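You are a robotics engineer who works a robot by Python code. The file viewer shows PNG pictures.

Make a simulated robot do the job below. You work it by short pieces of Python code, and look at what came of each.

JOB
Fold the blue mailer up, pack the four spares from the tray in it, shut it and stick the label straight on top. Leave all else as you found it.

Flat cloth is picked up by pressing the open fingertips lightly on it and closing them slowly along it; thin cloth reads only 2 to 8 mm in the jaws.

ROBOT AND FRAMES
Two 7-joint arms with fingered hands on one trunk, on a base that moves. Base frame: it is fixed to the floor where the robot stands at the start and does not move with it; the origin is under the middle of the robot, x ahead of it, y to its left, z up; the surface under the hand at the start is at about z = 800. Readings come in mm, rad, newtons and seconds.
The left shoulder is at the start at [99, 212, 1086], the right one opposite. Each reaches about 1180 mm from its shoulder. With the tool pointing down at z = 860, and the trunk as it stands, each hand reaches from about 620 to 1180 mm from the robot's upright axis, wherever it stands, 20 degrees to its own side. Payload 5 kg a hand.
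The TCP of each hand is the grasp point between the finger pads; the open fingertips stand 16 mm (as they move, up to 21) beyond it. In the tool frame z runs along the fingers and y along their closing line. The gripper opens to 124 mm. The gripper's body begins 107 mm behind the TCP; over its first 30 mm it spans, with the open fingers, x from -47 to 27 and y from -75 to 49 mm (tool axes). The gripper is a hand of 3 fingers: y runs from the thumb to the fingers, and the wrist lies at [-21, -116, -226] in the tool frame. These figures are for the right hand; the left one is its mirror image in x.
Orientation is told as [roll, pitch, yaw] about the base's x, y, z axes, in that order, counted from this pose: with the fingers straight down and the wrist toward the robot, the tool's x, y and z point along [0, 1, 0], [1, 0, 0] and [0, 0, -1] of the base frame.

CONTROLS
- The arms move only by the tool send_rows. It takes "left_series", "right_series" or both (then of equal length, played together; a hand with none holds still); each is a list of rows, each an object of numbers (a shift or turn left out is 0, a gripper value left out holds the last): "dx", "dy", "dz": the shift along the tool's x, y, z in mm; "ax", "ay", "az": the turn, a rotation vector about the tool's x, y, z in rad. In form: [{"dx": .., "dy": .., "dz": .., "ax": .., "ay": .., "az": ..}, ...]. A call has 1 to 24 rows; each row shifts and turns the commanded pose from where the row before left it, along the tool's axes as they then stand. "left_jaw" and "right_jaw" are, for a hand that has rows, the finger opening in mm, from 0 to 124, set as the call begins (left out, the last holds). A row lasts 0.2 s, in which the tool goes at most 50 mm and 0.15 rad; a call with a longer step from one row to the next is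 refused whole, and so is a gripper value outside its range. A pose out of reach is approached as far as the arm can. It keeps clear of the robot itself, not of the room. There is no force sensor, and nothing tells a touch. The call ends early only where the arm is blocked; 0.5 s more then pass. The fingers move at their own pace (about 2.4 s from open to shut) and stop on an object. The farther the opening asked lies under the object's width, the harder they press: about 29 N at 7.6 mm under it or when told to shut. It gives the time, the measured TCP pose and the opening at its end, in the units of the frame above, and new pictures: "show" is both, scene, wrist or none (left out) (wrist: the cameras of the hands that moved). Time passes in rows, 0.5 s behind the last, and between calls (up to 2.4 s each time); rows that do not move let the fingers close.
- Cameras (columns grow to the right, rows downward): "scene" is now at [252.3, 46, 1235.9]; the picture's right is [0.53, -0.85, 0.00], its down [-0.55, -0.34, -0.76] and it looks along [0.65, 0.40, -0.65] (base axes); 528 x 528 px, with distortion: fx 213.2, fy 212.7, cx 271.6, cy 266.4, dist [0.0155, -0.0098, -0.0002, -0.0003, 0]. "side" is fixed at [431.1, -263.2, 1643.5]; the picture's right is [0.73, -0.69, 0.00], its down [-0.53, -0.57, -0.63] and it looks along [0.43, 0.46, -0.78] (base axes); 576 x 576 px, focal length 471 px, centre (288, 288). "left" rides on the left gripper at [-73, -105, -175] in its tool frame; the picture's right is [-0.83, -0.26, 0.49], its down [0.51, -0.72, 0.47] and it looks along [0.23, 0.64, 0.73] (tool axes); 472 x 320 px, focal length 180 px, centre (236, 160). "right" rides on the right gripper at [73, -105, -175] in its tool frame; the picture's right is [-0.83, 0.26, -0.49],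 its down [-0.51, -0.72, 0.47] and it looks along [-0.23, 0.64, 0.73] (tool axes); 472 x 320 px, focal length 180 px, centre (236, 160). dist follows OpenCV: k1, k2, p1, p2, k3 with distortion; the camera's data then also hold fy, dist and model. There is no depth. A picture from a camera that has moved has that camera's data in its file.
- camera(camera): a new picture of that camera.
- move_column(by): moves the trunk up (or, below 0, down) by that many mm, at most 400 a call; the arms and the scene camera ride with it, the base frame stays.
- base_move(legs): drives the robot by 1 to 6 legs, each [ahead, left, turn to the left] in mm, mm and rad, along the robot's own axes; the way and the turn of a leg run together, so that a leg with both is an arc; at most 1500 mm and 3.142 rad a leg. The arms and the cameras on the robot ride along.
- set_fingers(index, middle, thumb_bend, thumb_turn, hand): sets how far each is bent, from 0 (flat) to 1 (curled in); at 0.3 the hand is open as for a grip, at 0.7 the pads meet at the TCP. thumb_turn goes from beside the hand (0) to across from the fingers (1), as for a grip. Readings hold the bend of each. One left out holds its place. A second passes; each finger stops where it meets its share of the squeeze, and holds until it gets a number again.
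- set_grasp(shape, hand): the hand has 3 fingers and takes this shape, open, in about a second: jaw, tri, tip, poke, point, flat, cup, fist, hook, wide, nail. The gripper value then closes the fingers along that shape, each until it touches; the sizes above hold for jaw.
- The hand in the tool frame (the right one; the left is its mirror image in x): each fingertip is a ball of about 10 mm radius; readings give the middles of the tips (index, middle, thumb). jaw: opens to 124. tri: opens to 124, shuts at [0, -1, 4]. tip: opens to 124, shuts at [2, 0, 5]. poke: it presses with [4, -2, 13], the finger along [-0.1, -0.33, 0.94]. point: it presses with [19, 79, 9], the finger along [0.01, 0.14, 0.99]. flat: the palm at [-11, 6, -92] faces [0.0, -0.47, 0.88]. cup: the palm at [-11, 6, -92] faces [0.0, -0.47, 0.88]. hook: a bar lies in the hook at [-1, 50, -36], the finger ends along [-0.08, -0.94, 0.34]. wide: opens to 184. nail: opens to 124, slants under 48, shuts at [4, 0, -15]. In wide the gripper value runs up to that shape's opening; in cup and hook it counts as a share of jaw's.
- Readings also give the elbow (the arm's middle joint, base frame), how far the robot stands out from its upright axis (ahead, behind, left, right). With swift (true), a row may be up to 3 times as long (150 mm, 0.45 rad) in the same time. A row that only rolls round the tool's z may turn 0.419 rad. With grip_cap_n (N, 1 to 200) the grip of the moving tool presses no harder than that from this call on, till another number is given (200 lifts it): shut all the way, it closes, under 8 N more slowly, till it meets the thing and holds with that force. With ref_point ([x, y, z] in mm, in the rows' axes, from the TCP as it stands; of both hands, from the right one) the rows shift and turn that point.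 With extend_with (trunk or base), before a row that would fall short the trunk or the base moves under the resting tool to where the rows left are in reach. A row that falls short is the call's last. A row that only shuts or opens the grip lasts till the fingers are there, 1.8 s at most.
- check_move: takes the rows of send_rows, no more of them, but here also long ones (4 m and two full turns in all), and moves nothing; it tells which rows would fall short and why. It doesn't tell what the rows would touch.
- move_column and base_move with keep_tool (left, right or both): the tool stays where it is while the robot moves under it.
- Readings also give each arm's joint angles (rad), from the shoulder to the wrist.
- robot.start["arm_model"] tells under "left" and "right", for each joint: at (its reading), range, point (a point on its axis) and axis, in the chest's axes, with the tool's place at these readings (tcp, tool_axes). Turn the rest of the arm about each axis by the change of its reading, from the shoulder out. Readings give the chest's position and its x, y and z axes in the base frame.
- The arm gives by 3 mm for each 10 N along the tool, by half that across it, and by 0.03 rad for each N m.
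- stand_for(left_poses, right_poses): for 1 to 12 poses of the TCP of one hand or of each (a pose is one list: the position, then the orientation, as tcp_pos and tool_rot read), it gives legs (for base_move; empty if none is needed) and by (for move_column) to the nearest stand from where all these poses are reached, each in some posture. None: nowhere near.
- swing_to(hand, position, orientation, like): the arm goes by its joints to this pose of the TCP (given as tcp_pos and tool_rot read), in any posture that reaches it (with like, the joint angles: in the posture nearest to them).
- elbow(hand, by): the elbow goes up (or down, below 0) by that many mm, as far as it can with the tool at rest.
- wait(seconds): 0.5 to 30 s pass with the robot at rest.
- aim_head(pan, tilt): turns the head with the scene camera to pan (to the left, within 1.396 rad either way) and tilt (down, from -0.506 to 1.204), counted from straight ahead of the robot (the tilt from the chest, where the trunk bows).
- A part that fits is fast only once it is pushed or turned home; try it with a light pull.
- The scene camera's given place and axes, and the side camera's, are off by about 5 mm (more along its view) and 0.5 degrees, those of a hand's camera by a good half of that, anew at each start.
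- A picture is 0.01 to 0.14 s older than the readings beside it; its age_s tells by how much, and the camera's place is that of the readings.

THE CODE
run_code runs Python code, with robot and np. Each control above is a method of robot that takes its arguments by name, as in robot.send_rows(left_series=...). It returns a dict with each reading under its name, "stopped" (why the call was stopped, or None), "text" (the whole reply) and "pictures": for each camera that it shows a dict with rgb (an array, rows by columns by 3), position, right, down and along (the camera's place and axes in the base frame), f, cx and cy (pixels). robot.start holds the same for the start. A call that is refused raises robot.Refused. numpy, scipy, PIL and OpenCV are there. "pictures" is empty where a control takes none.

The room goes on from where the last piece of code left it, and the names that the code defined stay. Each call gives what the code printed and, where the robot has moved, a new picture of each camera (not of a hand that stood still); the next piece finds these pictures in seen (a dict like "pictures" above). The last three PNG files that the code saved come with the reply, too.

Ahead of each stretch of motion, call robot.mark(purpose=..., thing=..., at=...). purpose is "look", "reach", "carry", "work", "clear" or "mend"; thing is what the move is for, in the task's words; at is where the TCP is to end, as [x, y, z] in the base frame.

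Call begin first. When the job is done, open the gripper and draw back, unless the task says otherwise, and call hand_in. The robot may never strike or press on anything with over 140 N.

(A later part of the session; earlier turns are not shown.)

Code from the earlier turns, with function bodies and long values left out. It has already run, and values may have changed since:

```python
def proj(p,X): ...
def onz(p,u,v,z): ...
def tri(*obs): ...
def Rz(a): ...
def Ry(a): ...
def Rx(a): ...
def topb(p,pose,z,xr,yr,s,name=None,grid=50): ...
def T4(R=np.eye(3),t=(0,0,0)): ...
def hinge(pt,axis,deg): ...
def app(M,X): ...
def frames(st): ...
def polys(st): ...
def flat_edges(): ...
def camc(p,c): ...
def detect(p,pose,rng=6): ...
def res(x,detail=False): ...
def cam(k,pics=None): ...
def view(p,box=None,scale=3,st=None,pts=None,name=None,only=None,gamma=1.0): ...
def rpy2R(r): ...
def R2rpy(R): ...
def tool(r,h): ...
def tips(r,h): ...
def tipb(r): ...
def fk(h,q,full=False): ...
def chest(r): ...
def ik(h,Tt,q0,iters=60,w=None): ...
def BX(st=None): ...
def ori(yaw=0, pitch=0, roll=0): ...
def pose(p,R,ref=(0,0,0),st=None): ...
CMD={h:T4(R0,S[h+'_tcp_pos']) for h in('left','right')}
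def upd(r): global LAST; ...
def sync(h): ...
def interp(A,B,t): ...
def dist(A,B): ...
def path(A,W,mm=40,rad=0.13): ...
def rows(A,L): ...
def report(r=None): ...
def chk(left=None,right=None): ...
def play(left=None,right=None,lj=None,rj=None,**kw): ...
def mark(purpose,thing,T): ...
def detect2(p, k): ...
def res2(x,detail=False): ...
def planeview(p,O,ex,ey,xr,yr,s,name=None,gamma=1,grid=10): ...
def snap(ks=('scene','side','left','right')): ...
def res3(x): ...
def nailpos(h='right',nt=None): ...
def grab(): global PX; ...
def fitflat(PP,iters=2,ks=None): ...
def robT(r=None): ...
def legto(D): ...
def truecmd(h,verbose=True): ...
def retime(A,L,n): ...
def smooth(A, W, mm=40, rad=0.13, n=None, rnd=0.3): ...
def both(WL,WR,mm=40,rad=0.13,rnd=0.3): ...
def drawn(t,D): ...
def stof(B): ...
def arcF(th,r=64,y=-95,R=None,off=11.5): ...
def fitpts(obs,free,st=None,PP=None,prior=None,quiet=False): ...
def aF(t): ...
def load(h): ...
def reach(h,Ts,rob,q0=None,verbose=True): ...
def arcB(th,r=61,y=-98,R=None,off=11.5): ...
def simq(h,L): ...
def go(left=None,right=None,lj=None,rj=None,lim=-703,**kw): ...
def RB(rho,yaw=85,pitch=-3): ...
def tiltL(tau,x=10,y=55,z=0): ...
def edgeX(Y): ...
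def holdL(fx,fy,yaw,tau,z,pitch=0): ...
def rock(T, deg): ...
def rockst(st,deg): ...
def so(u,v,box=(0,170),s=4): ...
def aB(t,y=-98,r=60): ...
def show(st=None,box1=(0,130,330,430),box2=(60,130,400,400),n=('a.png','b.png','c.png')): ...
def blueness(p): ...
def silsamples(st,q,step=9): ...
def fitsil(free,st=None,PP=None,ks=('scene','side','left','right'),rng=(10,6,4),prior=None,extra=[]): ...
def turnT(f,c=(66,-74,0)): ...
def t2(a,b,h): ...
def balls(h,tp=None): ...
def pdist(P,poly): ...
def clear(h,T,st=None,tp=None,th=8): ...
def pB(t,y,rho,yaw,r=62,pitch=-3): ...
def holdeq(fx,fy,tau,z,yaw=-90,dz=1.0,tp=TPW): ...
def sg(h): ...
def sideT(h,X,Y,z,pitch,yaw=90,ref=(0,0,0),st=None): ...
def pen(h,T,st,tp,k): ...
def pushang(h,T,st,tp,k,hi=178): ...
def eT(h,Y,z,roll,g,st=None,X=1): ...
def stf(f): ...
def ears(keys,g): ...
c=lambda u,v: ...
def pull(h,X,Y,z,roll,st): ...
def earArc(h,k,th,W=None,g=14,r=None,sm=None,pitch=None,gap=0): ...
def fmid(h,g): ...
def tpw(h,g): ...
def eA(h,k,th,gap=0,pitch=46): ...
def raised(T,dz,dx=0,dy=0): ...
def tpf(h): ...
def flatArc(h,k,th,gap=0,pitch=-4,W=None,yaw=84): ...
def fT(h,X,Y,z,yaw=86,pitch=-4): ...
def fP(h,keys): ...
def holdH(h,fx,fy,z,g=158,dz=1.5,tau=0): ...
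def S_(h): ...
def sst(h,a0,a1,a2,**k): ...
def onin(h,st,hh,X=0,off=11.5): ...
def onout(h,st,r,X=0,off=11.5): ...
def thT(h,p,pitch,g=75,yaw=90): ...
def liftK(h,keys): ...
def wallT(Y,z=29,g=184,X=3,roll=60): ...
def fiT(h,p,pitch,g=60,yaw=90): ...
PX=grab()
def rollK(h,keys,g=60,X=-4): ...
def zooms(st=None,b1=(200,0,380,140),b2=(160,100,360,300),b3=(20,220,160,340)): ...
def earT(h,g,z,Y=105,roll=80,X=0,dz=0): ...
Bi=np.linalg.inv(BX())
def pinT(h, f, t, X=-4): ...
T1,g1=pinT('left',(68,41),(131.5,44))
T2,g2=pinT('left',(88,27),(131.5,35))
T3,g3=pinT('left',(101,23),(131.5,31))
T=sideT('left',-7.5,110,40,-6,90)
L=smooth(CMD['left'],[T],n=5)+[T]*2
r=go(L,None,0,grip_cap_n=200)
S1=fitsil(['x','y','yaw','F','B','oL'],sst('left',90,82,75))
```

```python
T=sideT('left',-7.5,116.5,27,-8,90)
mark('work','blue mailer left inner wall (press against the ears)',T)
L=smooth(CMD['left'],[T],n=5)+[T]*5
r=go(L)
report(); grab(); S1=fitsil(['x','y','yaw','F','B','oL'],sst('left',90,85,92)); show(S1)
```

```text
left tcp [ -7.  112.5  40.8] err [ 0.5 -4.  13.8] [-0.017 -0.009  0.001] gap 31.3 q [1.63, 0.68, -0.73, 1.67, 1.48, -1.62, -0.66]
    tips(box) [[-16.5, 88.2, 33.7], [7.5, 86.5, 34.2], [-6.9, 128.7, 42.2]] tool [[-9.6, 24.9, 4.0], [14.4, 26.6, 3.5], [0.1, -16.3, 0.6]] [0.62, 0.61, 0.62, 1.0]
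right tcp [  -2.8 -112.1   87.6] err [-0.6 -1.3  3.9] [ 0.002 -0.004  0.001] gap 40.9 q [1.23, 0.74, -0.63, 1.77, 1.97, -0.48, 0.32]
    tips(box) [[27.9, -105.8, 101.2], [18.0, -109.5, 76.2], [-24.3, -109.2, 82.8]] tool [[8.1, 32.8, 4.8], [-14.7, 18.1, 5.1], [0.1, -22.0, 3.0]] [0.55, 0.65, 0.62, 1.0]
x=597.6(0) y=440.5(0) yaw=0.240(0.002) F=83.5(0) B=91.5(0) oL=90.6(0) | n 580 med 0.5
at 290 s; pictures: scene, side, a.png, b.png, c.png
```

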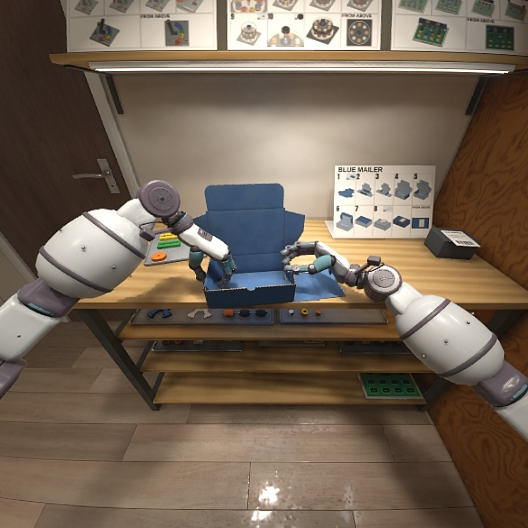

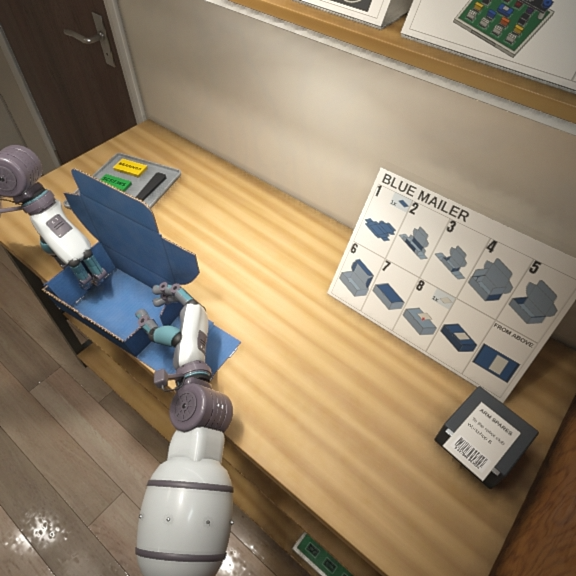

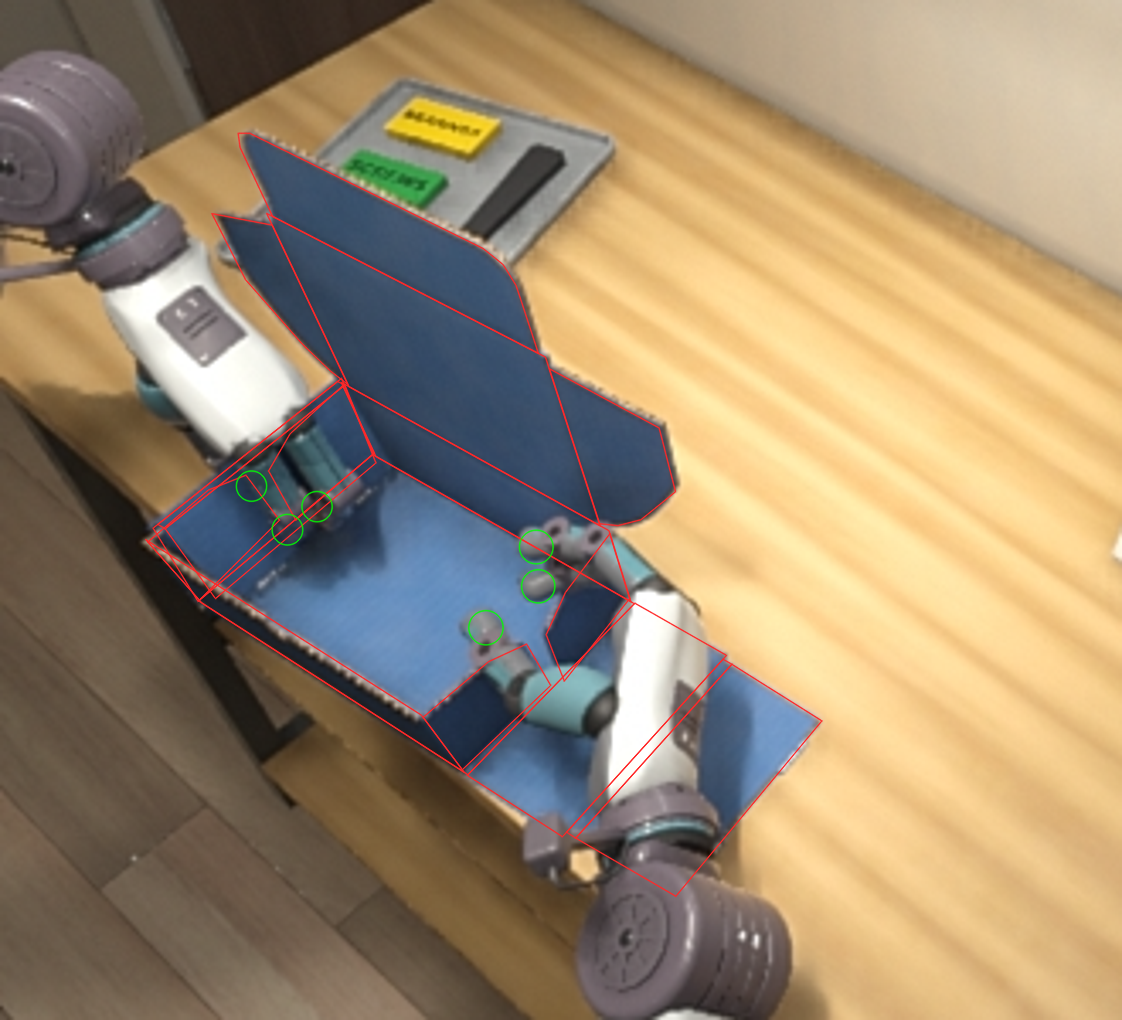

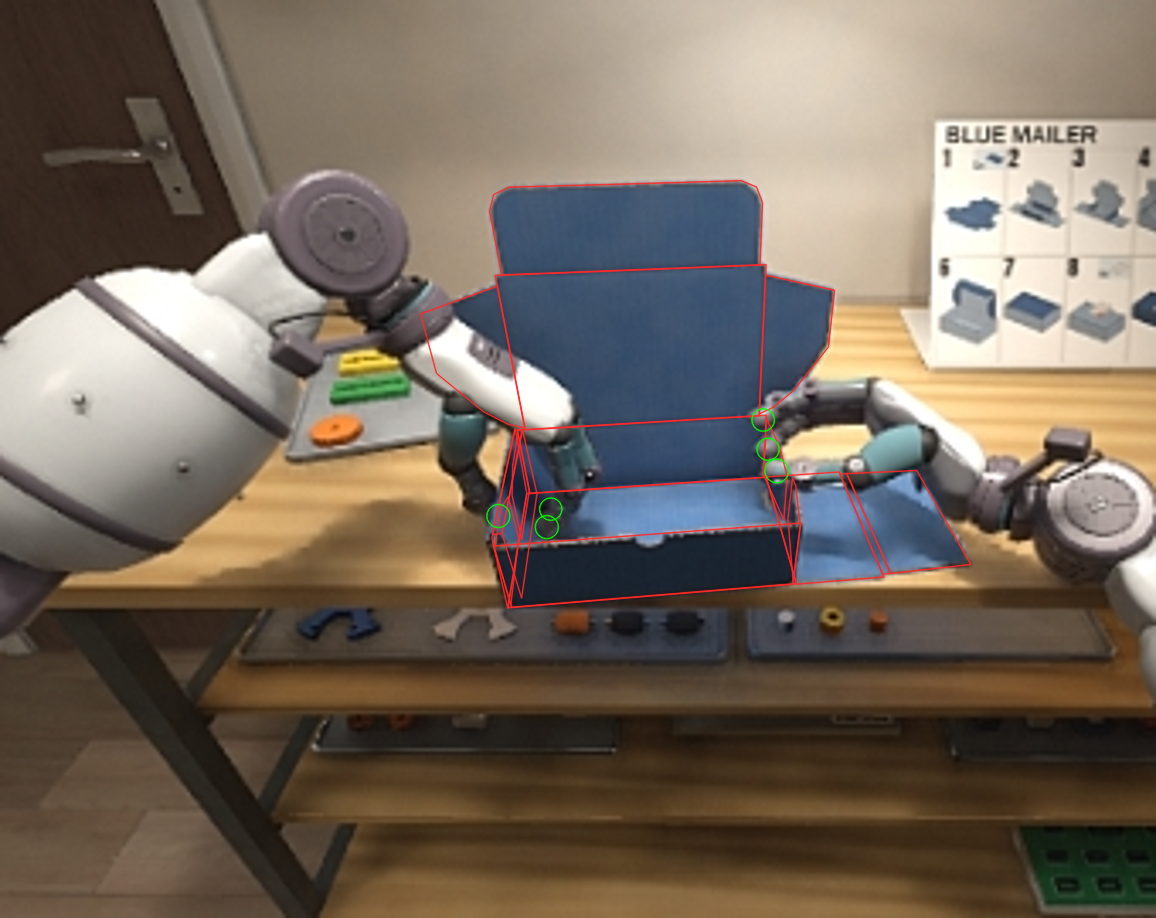

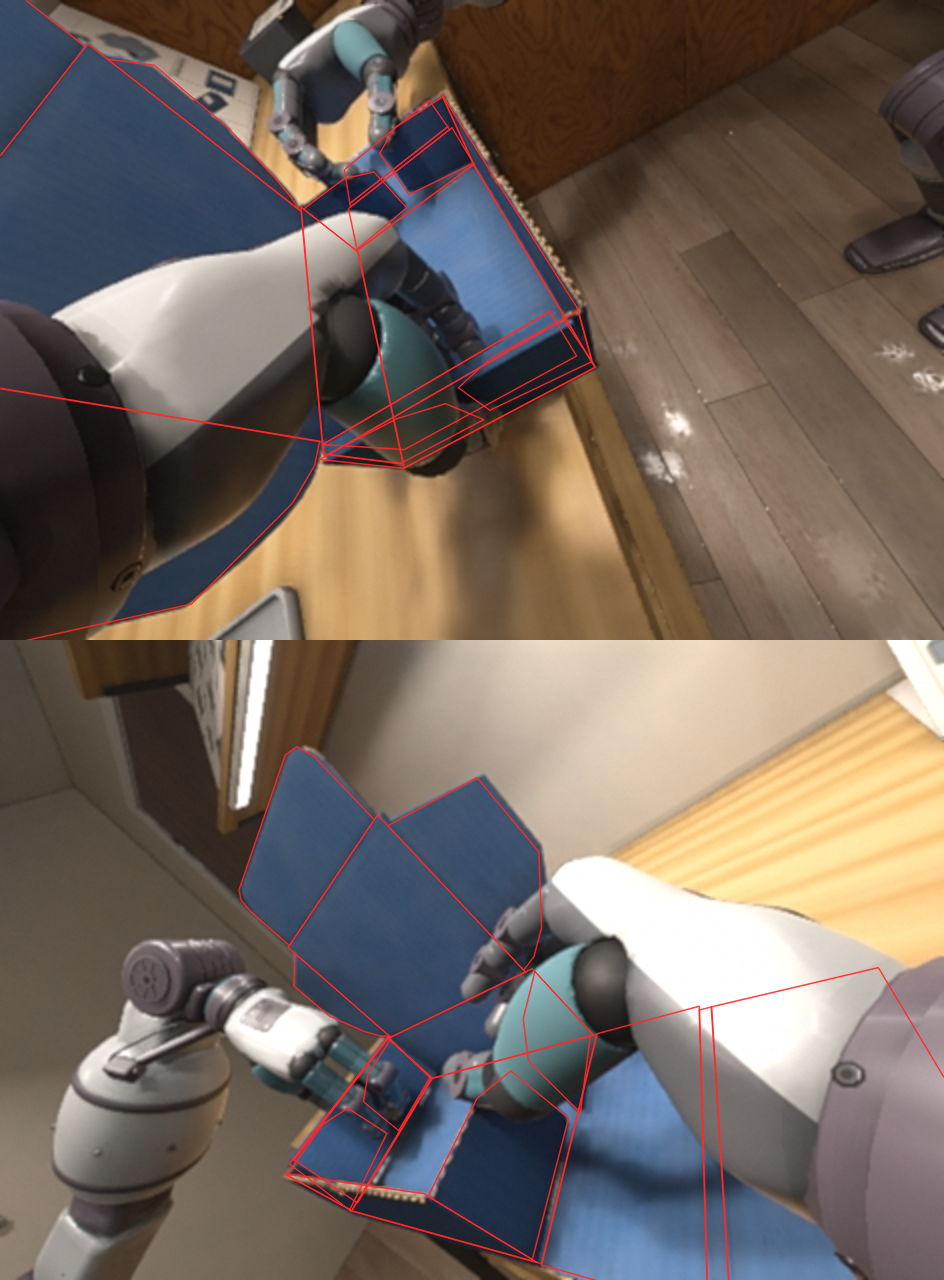

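```python
T=sideT('left',-7.5,116,42,-5,90)
mark('work','blue mailer left inner wall (press against the ears)',T)
L=smooth(CMD['left'],[T],n=3)+[T]*7
r=go(L)
report(); print(r['text'][:200]); grab(); S1=fitsil(['x','y','yaw','F','B','oL'],sst('left',90,80,88,B=91)); show(S1)
```

```text
left tcp [ -7.2 113.6  44.3] err [ 0.3 -2.4  2.3] [-0.003 -0.004 -0.001] gap 27.5 q [1.62, 0.68, -0.7, 1.68, 1.5, -1.61, -0.68]
    tips(box) [[-14.8, 89.7, 38.2], [8.9, 88.7, 37.7], [-7.3, 129.1, 44.9]] tool [[-7.6, 24.4, 4.0], [16.1, 25.4, 4.5], [-0.1, -15.4, 0.7]] [0.61, 0.6, 0.63, 1.0]
right tcp [  -1.9 -111.    87.1] err [ 0.3 -0.2  3.4] [ 0.002 -0.004  0.001] gap 41.9 q [1.23, 0.74, -0.63, 1.77, 1.97, -0.48, 0.32]
    tips(box) [[28.7, -104.8, 100.7], [18.2, -109.4, 74.9], [-24.1, -107.6, 81.5]] tool [[8.1, 32.8, 4.8], [-15.5, 17.3, 4.3], [-0.4, -22.8, 3.7]] [0.55, 0.66, 0.62, 1.0]
t: 292.6
left_tcp_pos: [564.2, 550.0, 844.3]
left_tool_rot: [0.004, 0.084, -1.33]
left_finger_gap: 27.5
left_shape: jaw
left_bend: [0.61, 0.6, 0.63, 1.0]
left_fingertips: [[-7.6, 24.4, 4.0], [16.1, 25
x=598.2(0) y=439.4(0) yaw=0.239(0.002) F=83.2(0) B=91.6(0) oL=89.3(1) | n 586 med 0.49
at 293 s; pictures: scene, left, side, a.png, b.png, c.png
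```

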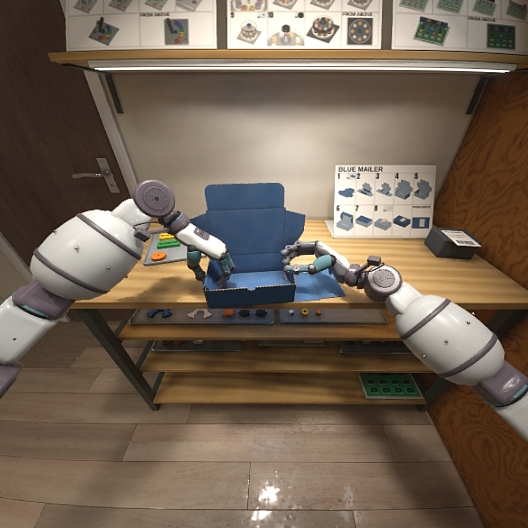

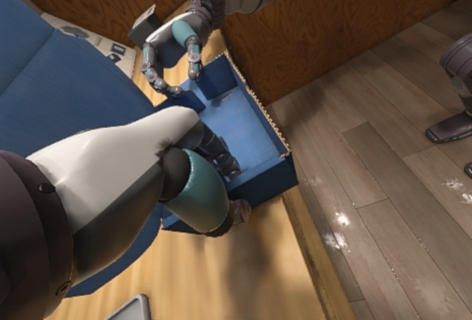

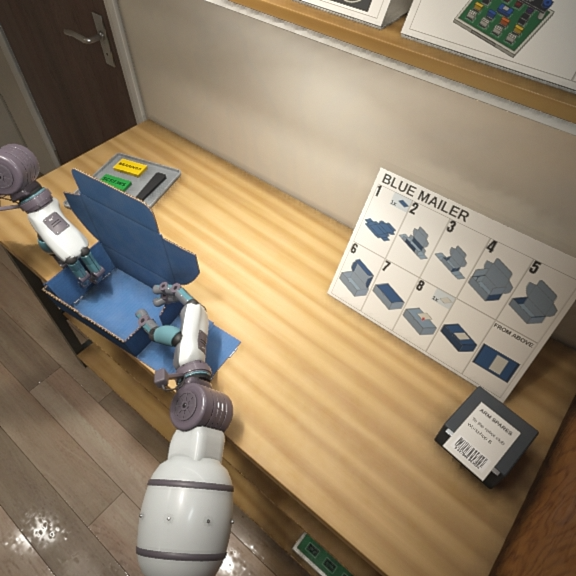

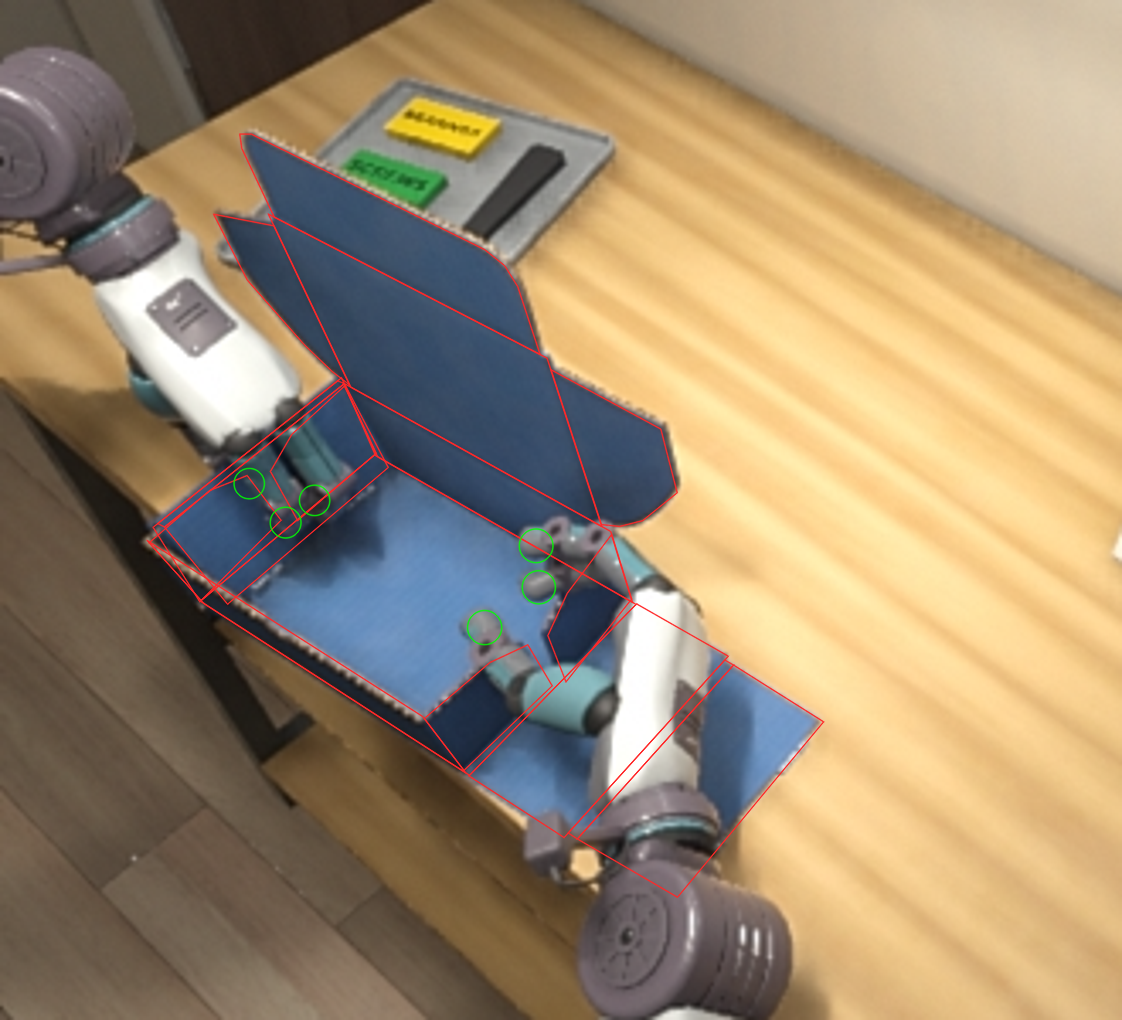

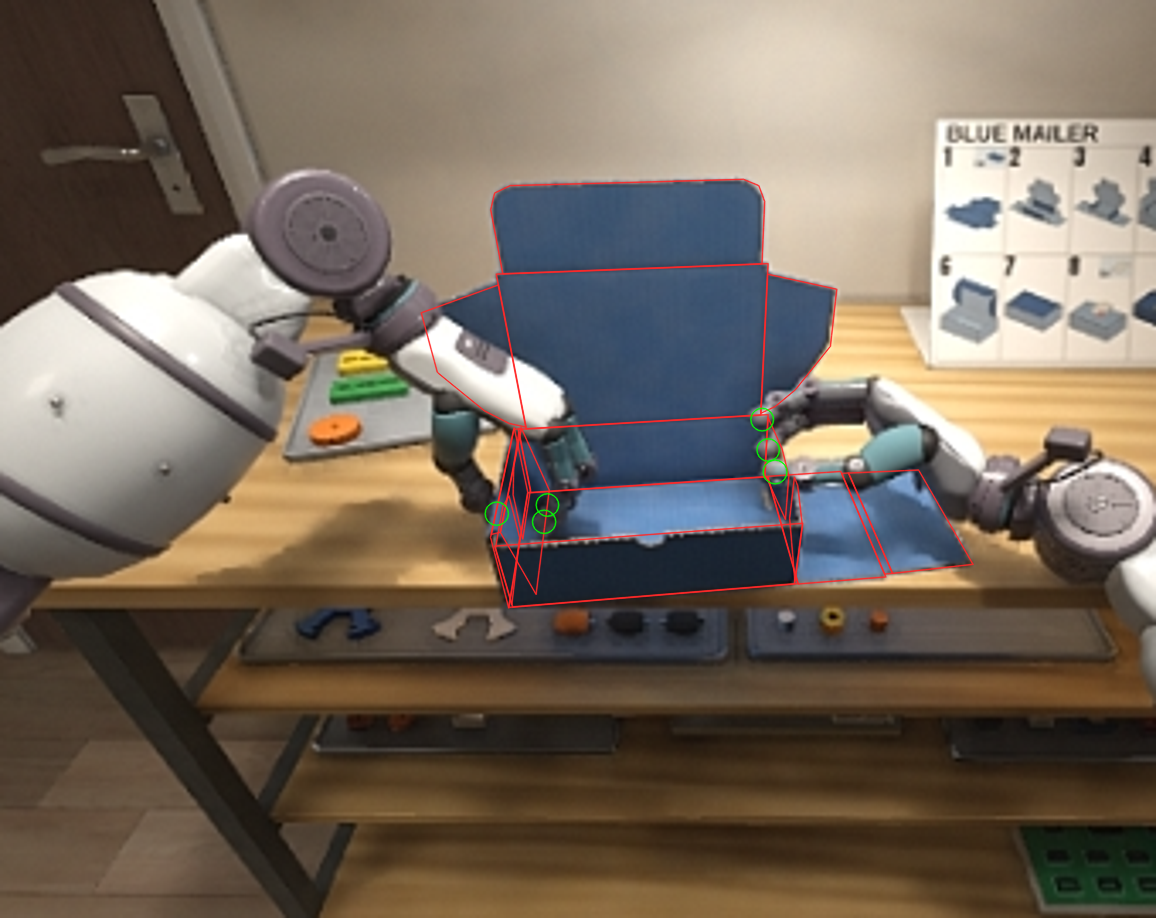

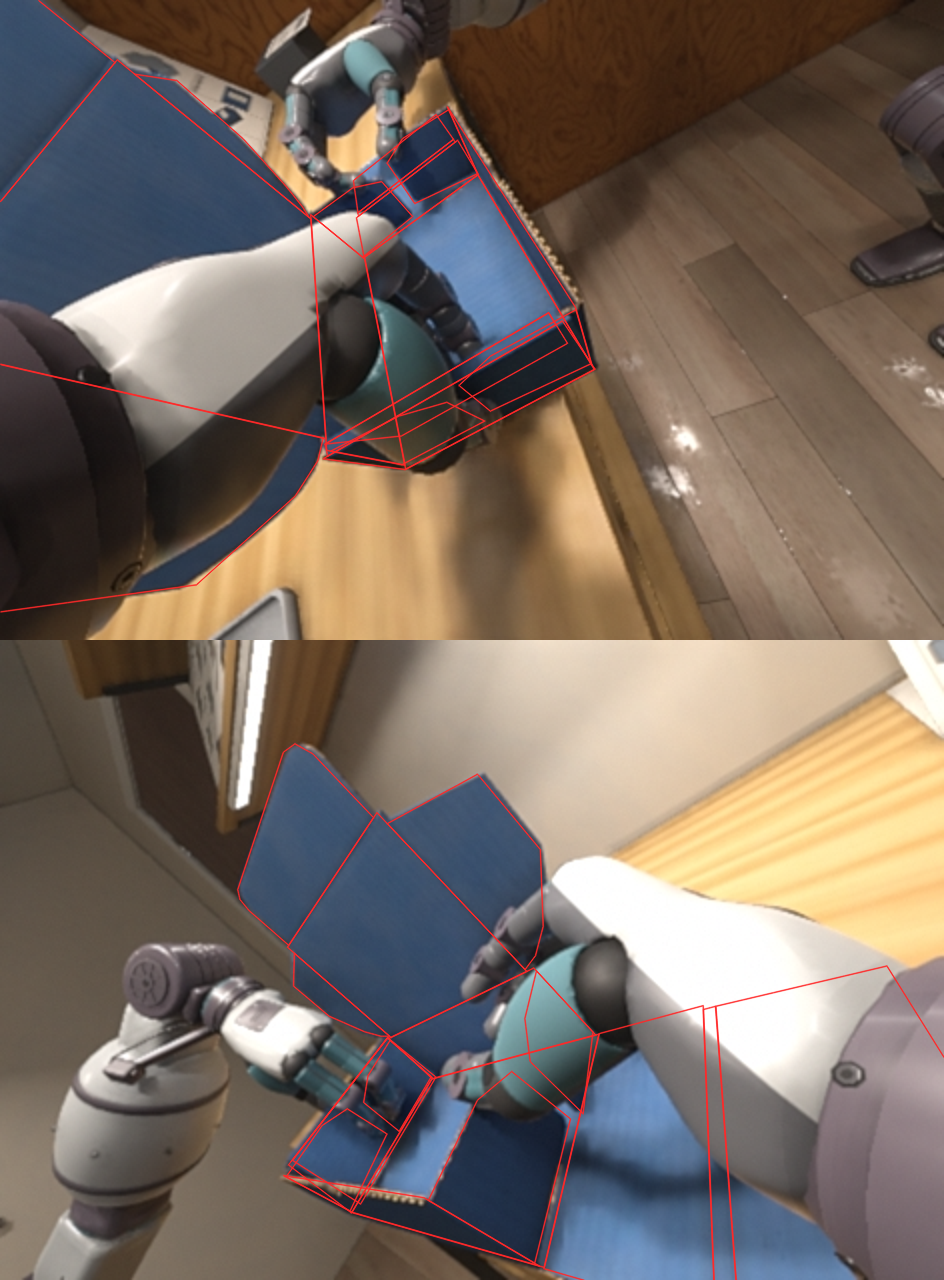

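```python
ST=dict(S1); Bi=np.linalg.inv(BX())
import PIL.Image as Image
def avgcam(k,n=4):
    ps=[robot.camera(camera=k)['pictures'][k] for i in range(n)]
    p=dict(ps[-1]); p['rgb']=np.mean([q['rgb'].astype(float) for q in ps],0).round().astype(np.uint8); return p
PA={k:avgcam(k) for k in('side','right','left','scene')}
view(cam('side',PA),(35,235,135,320),10,None,None,'c.png',gamma=0.6); view(cam('right',PA),(135,190,235,290),9,None,None,'b.png',gamma=0.55); view(cam('left',PA),(150,130,320,250),6,None,None,'a.png',gamma=0.6)
for psi in(250,255,260,270):
    st=sst('left',90,82,psi-172); Fm=frames(st)
    P=app(Fm['iL'],[(-40.5,277.8,-1.5),(40.5,277.8,-1.5)]); print(psi,np.round(app(Bi,P),1).tolist(),np.round((proj(cam('side',PA),P)-(35,235))*10).tolist(),np.round((proj(cam('right',PA),P)-(135,190))*9).tolist())
```

```text
250 [[-40.5, 85.6, 9.1], [40.5, 85.6, 9.1]] [[460.0, 656.0], [731.0, 423.0]] [[516.0, 677.0], [709.0, 345.0]]
255 [[-40.5, 91.8, 7.0], [40.5, 91.8, 7.0]] [[444.0, 650.0], [715.0, 418.0]] [[510.0, 682.0], [702.0, 354.0]]
260 [[-40.5, 98.1, 5.4], [40.5, 98.1, 5.4]] [[426.0, 642.0], [697.0, 411.0]] [[502.0, 685.0], [693.0, 360.0]]
270 [[-40.5, 111.1, 4.0], [40.5, 111.1, 4.0]] [[389.0, 620.0], [659.0, 392.0]] [[480.0, 687.0], [670.0, 369.0]]
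at 293 s; pictures: c.png, b.png, a.png
```

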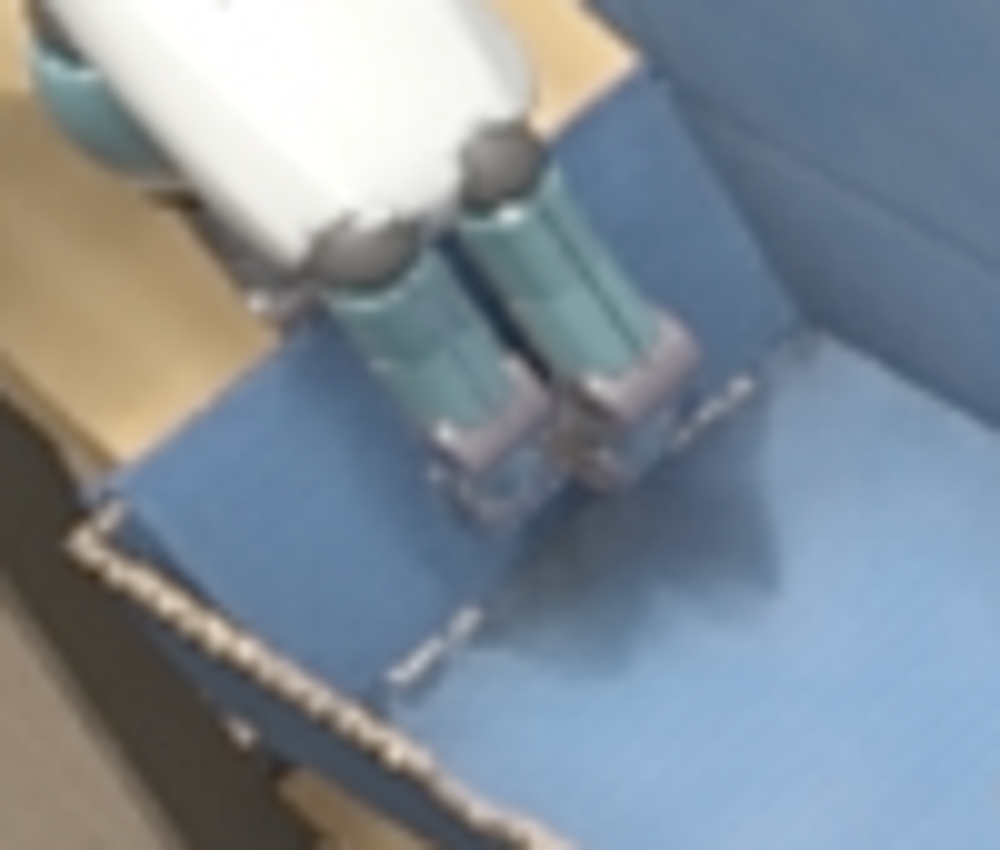

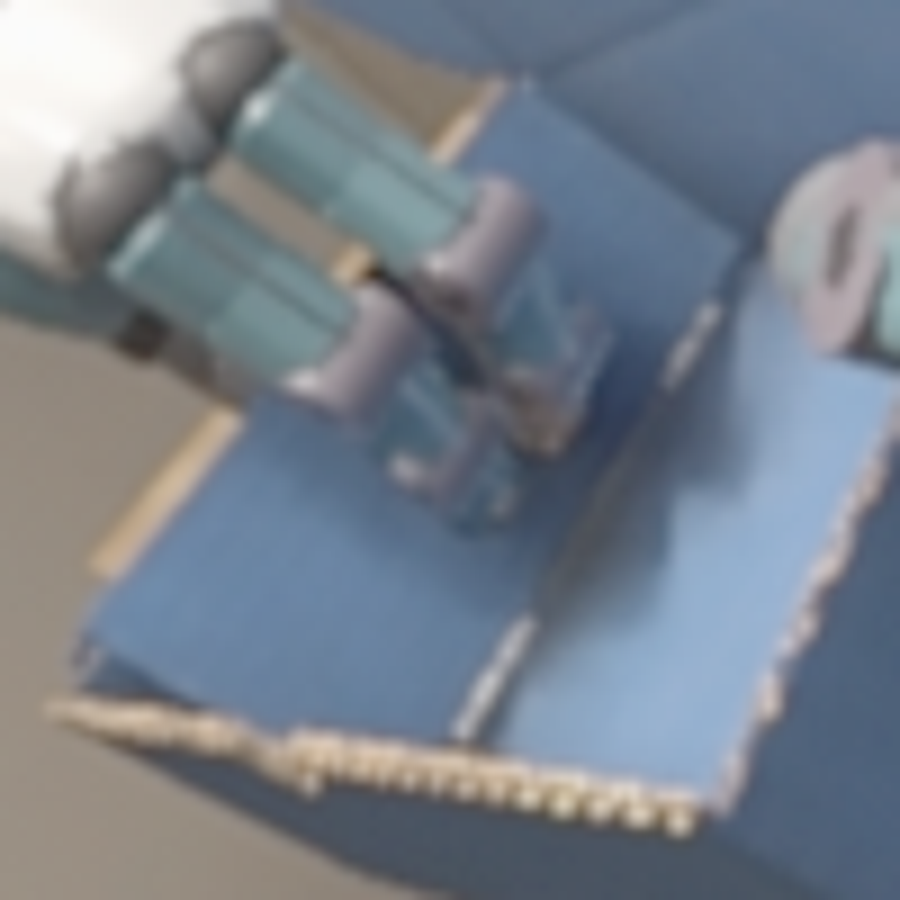

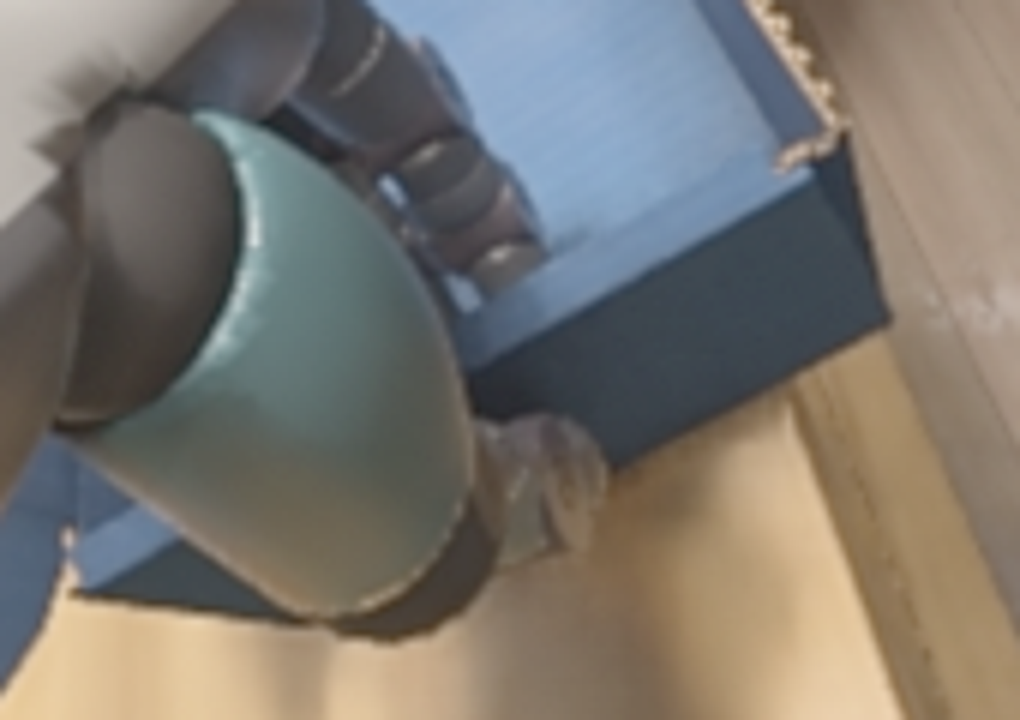

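```python
T,g=pinT('left',(79,19),(131,30)); print(g,clear('left',T,sst('left',90,82,78),tpw('left',g)))
mark('work','blue mailer left inner wall (press against the ears)',T)
L=smooth(CMD['left'],[raised(T,-4)],n=5)+[raised(T,-4)]
r=go(L,None,37); report()
grab(); view(cam('side',PX),(35,235,135,320),10,None,None,'c.png',gamma=0.6); view(cam('right',PX),(135,190,235,290),9,None,None,'b.png',gamma=0.55); view(cam('left',PX),(150,130,320,250),6,None,None,'a.png',gamma=0.6)
```

```text
32.650729063673246 base:idxT+6,midT+6 eFL:thD+4,thT+3 eBL:thD+8,thT+7 oL:thP+7,thD+1,thT+0 sL:thP+7,thD+4 iL:idxT+0,midT+0
left tcp [ -8.7 102.8  28.8] err [-1.2 -0.5  1.5] [-0.006 -0.001  0.004] gap 37.3 q [1.66, 0.64, -0.78, 1.67, 1.42, -1.66, -0.63]
    tips(box) [[-17.5, 75.3, 17.1], [6.7, 74.5, 18.2], [-8.2, 128.5, 31.2]] tool [[-9.0, 29.2, 6.0], [15.2, 29.9, 4.7], [0.6, -25.7, 2.8]] [0.58, 0.57, 0.6, 1.0]
right tcp [  -1.  -109.1   87. ] err [ 0.2 -0.2  3.3] [-0.    -0.006  0.001] gap 40.9 q [1.23, 0.74, -0.63, 1.77, 1.97, -0.48, 0.32]
    tips(box) [[29.6, -102.7, 100.7], [19.2, -107.4, 74.8], [-22.3, -106.2, 82.2]] tool [[8.1, 32.8, 4.8], [-15.5, 17.3, 4.3], [0.2, -21.8, 3.1]] [0.55, 0.66, 0.62, 1.0]
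at 295 s; pictures: scene, left, side, c.png, b.png, a.png
```

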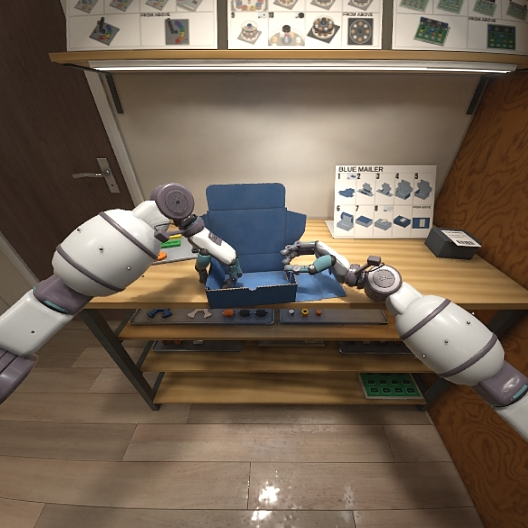

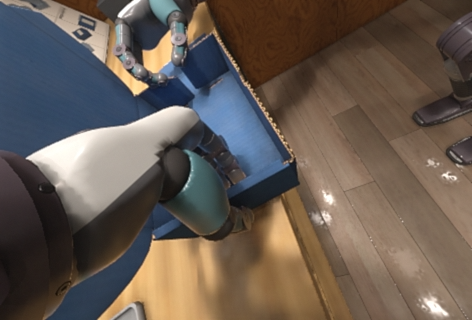

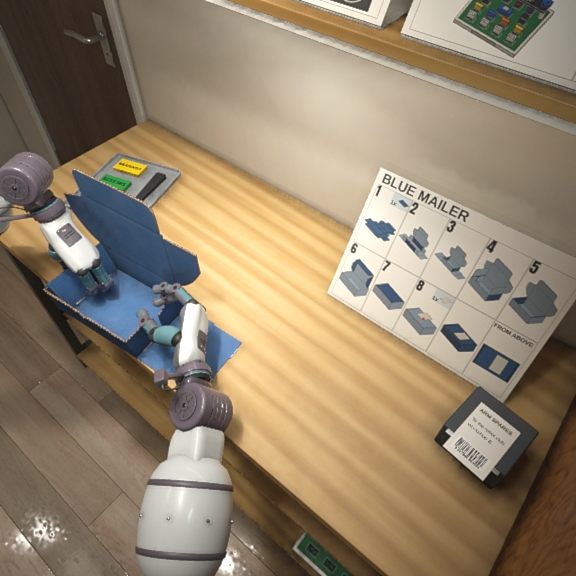

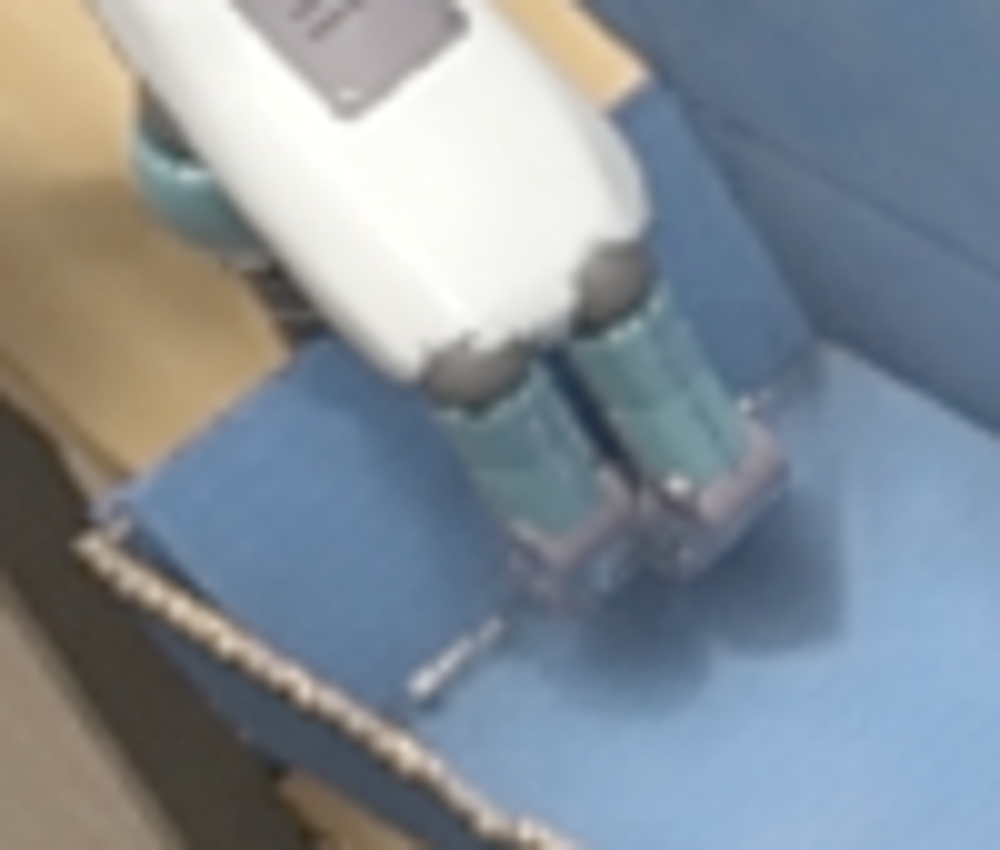

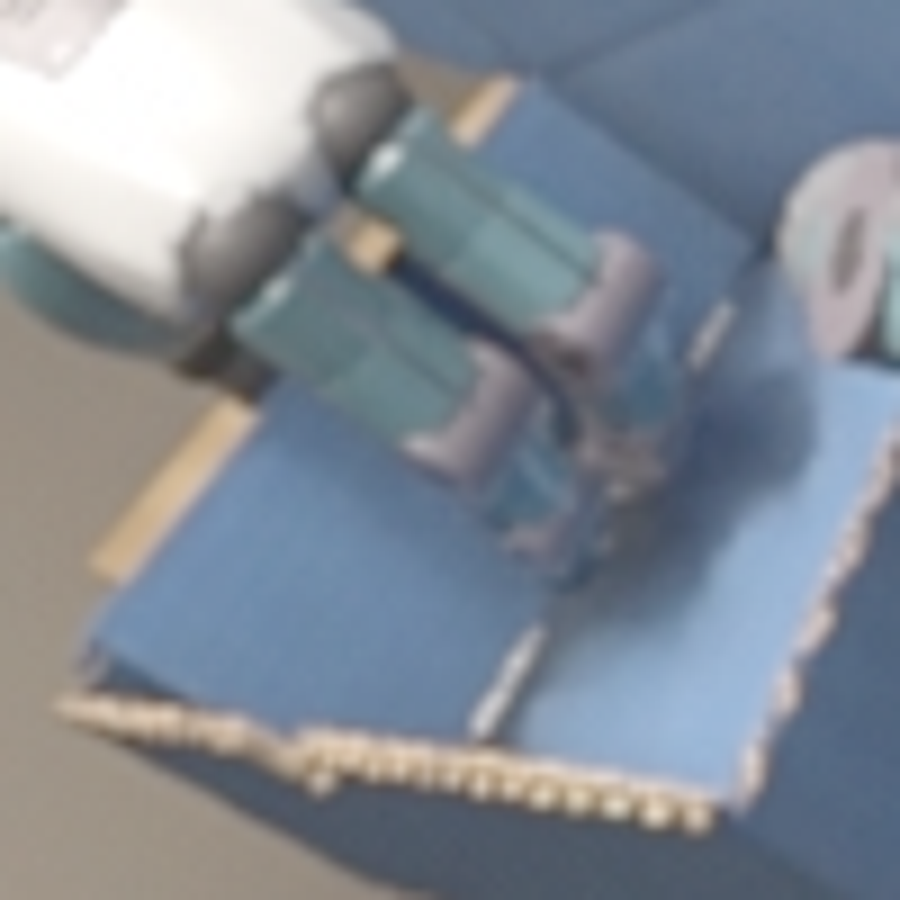

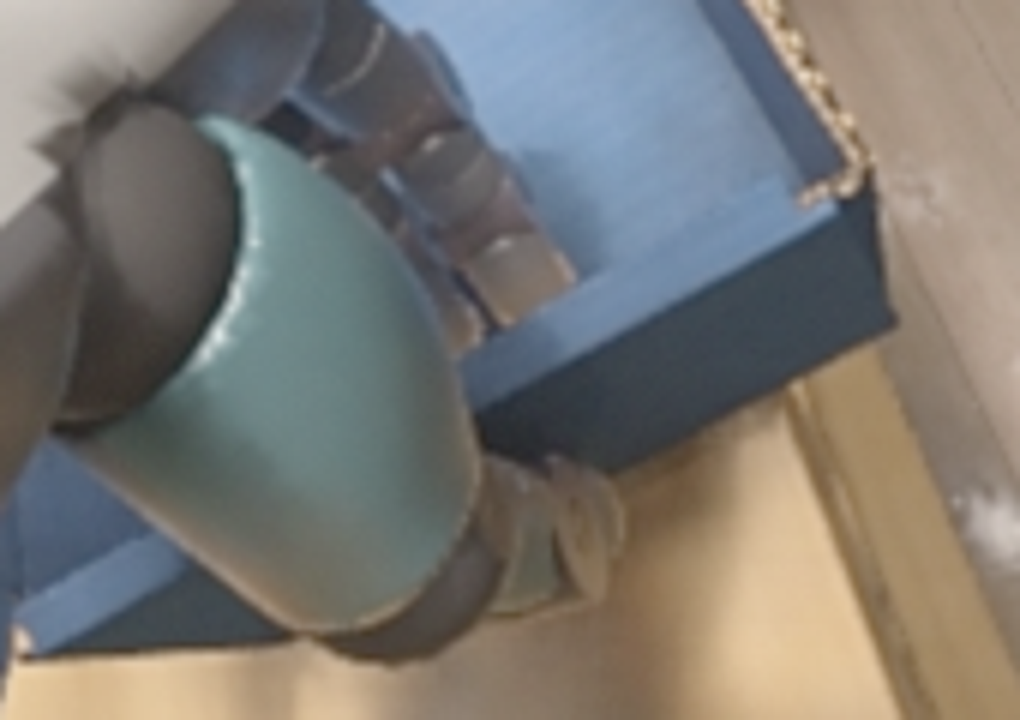

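```python
Tc=Bi@CMD['left']; T=BX()@T4(Tc[:3,:3],Tc[:3,3]+(0,11.5,1.0))
mark('work','blue mailer left inner wall (press against the ears)',T)
L=smooth(CMD['left'],[T],n=7)+[T]*8
r=go(L,None,0); report(); print(r['text'][:300])
grab(); view(cam('side',PX),(35,235,135,320),10,None,None,'c.png',gamma=0.6); view(cam('right',PX),(135,190,235,290),9,None,None,'b.png',gamma=0.55); view(cam('left',PX),(150,130,320,250),6,None,None,'a.png',gamma=0.6)
```

```text
left tcp [ -7.3 112.8  29.3] err [ 0.2 -2.   1. ] [-0.005 -0.001  0.004] gap 15.4 q [1.65, 0.66, -0.77, 1.67, 1.43, -1.66, -0.64]
    tips(box) [[-14.6, 97.4, 21.9], [9.2, 96.0, 22.6], [-7.4, 120.1, 29.1]] tool [[-7.3, 16.6, 4.1], [16.5, 17.9, 3.2], [0.0, -7.1, 1.7]] [0.66, 0.66, 0.68, 1.0]
right tcp [  -1.4 -108.9   86.8] err [-0.1  0.1  3.1] [ 0.002 -0.002  0.001] gap 45.7 q [1.23, 0.74, -0.63, 1.77, 1.97, -0.48, 0.32]
    tips(box) [[29.3, -102.5, 100.4], [16.8, -107.9, 74.8], [-28.0, -102.5, 80.7]] tool [[8.1, 32.8, 4.8], [-15.0, 15.4, 3.4], [0.5, -27.3, 6.6]] [0.55, 0.67, 0.65, 1.0]
t: 297.9
left_tcp_pos: [564.4, 547.3, 829.3]
left_tool_rot: [0.001, 0.203, -1.328]
left_finger_gap: 15.4
left_shape: jaw
left_bend: [0.66, 0.66, 0.68, 1.0]
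left_fingertips: [[-7.3, 16.6, 4.1], [16.5, 17.9, 3.2], [0.0, -7.1, 1.7]]
left_joint angles: [1.651, 0.66, -0.77, 1.67, 1.428, -1.663, -0.642]
l
at 298 s; pictures: scene, right, left, side, c.png, b.png, a.png
```

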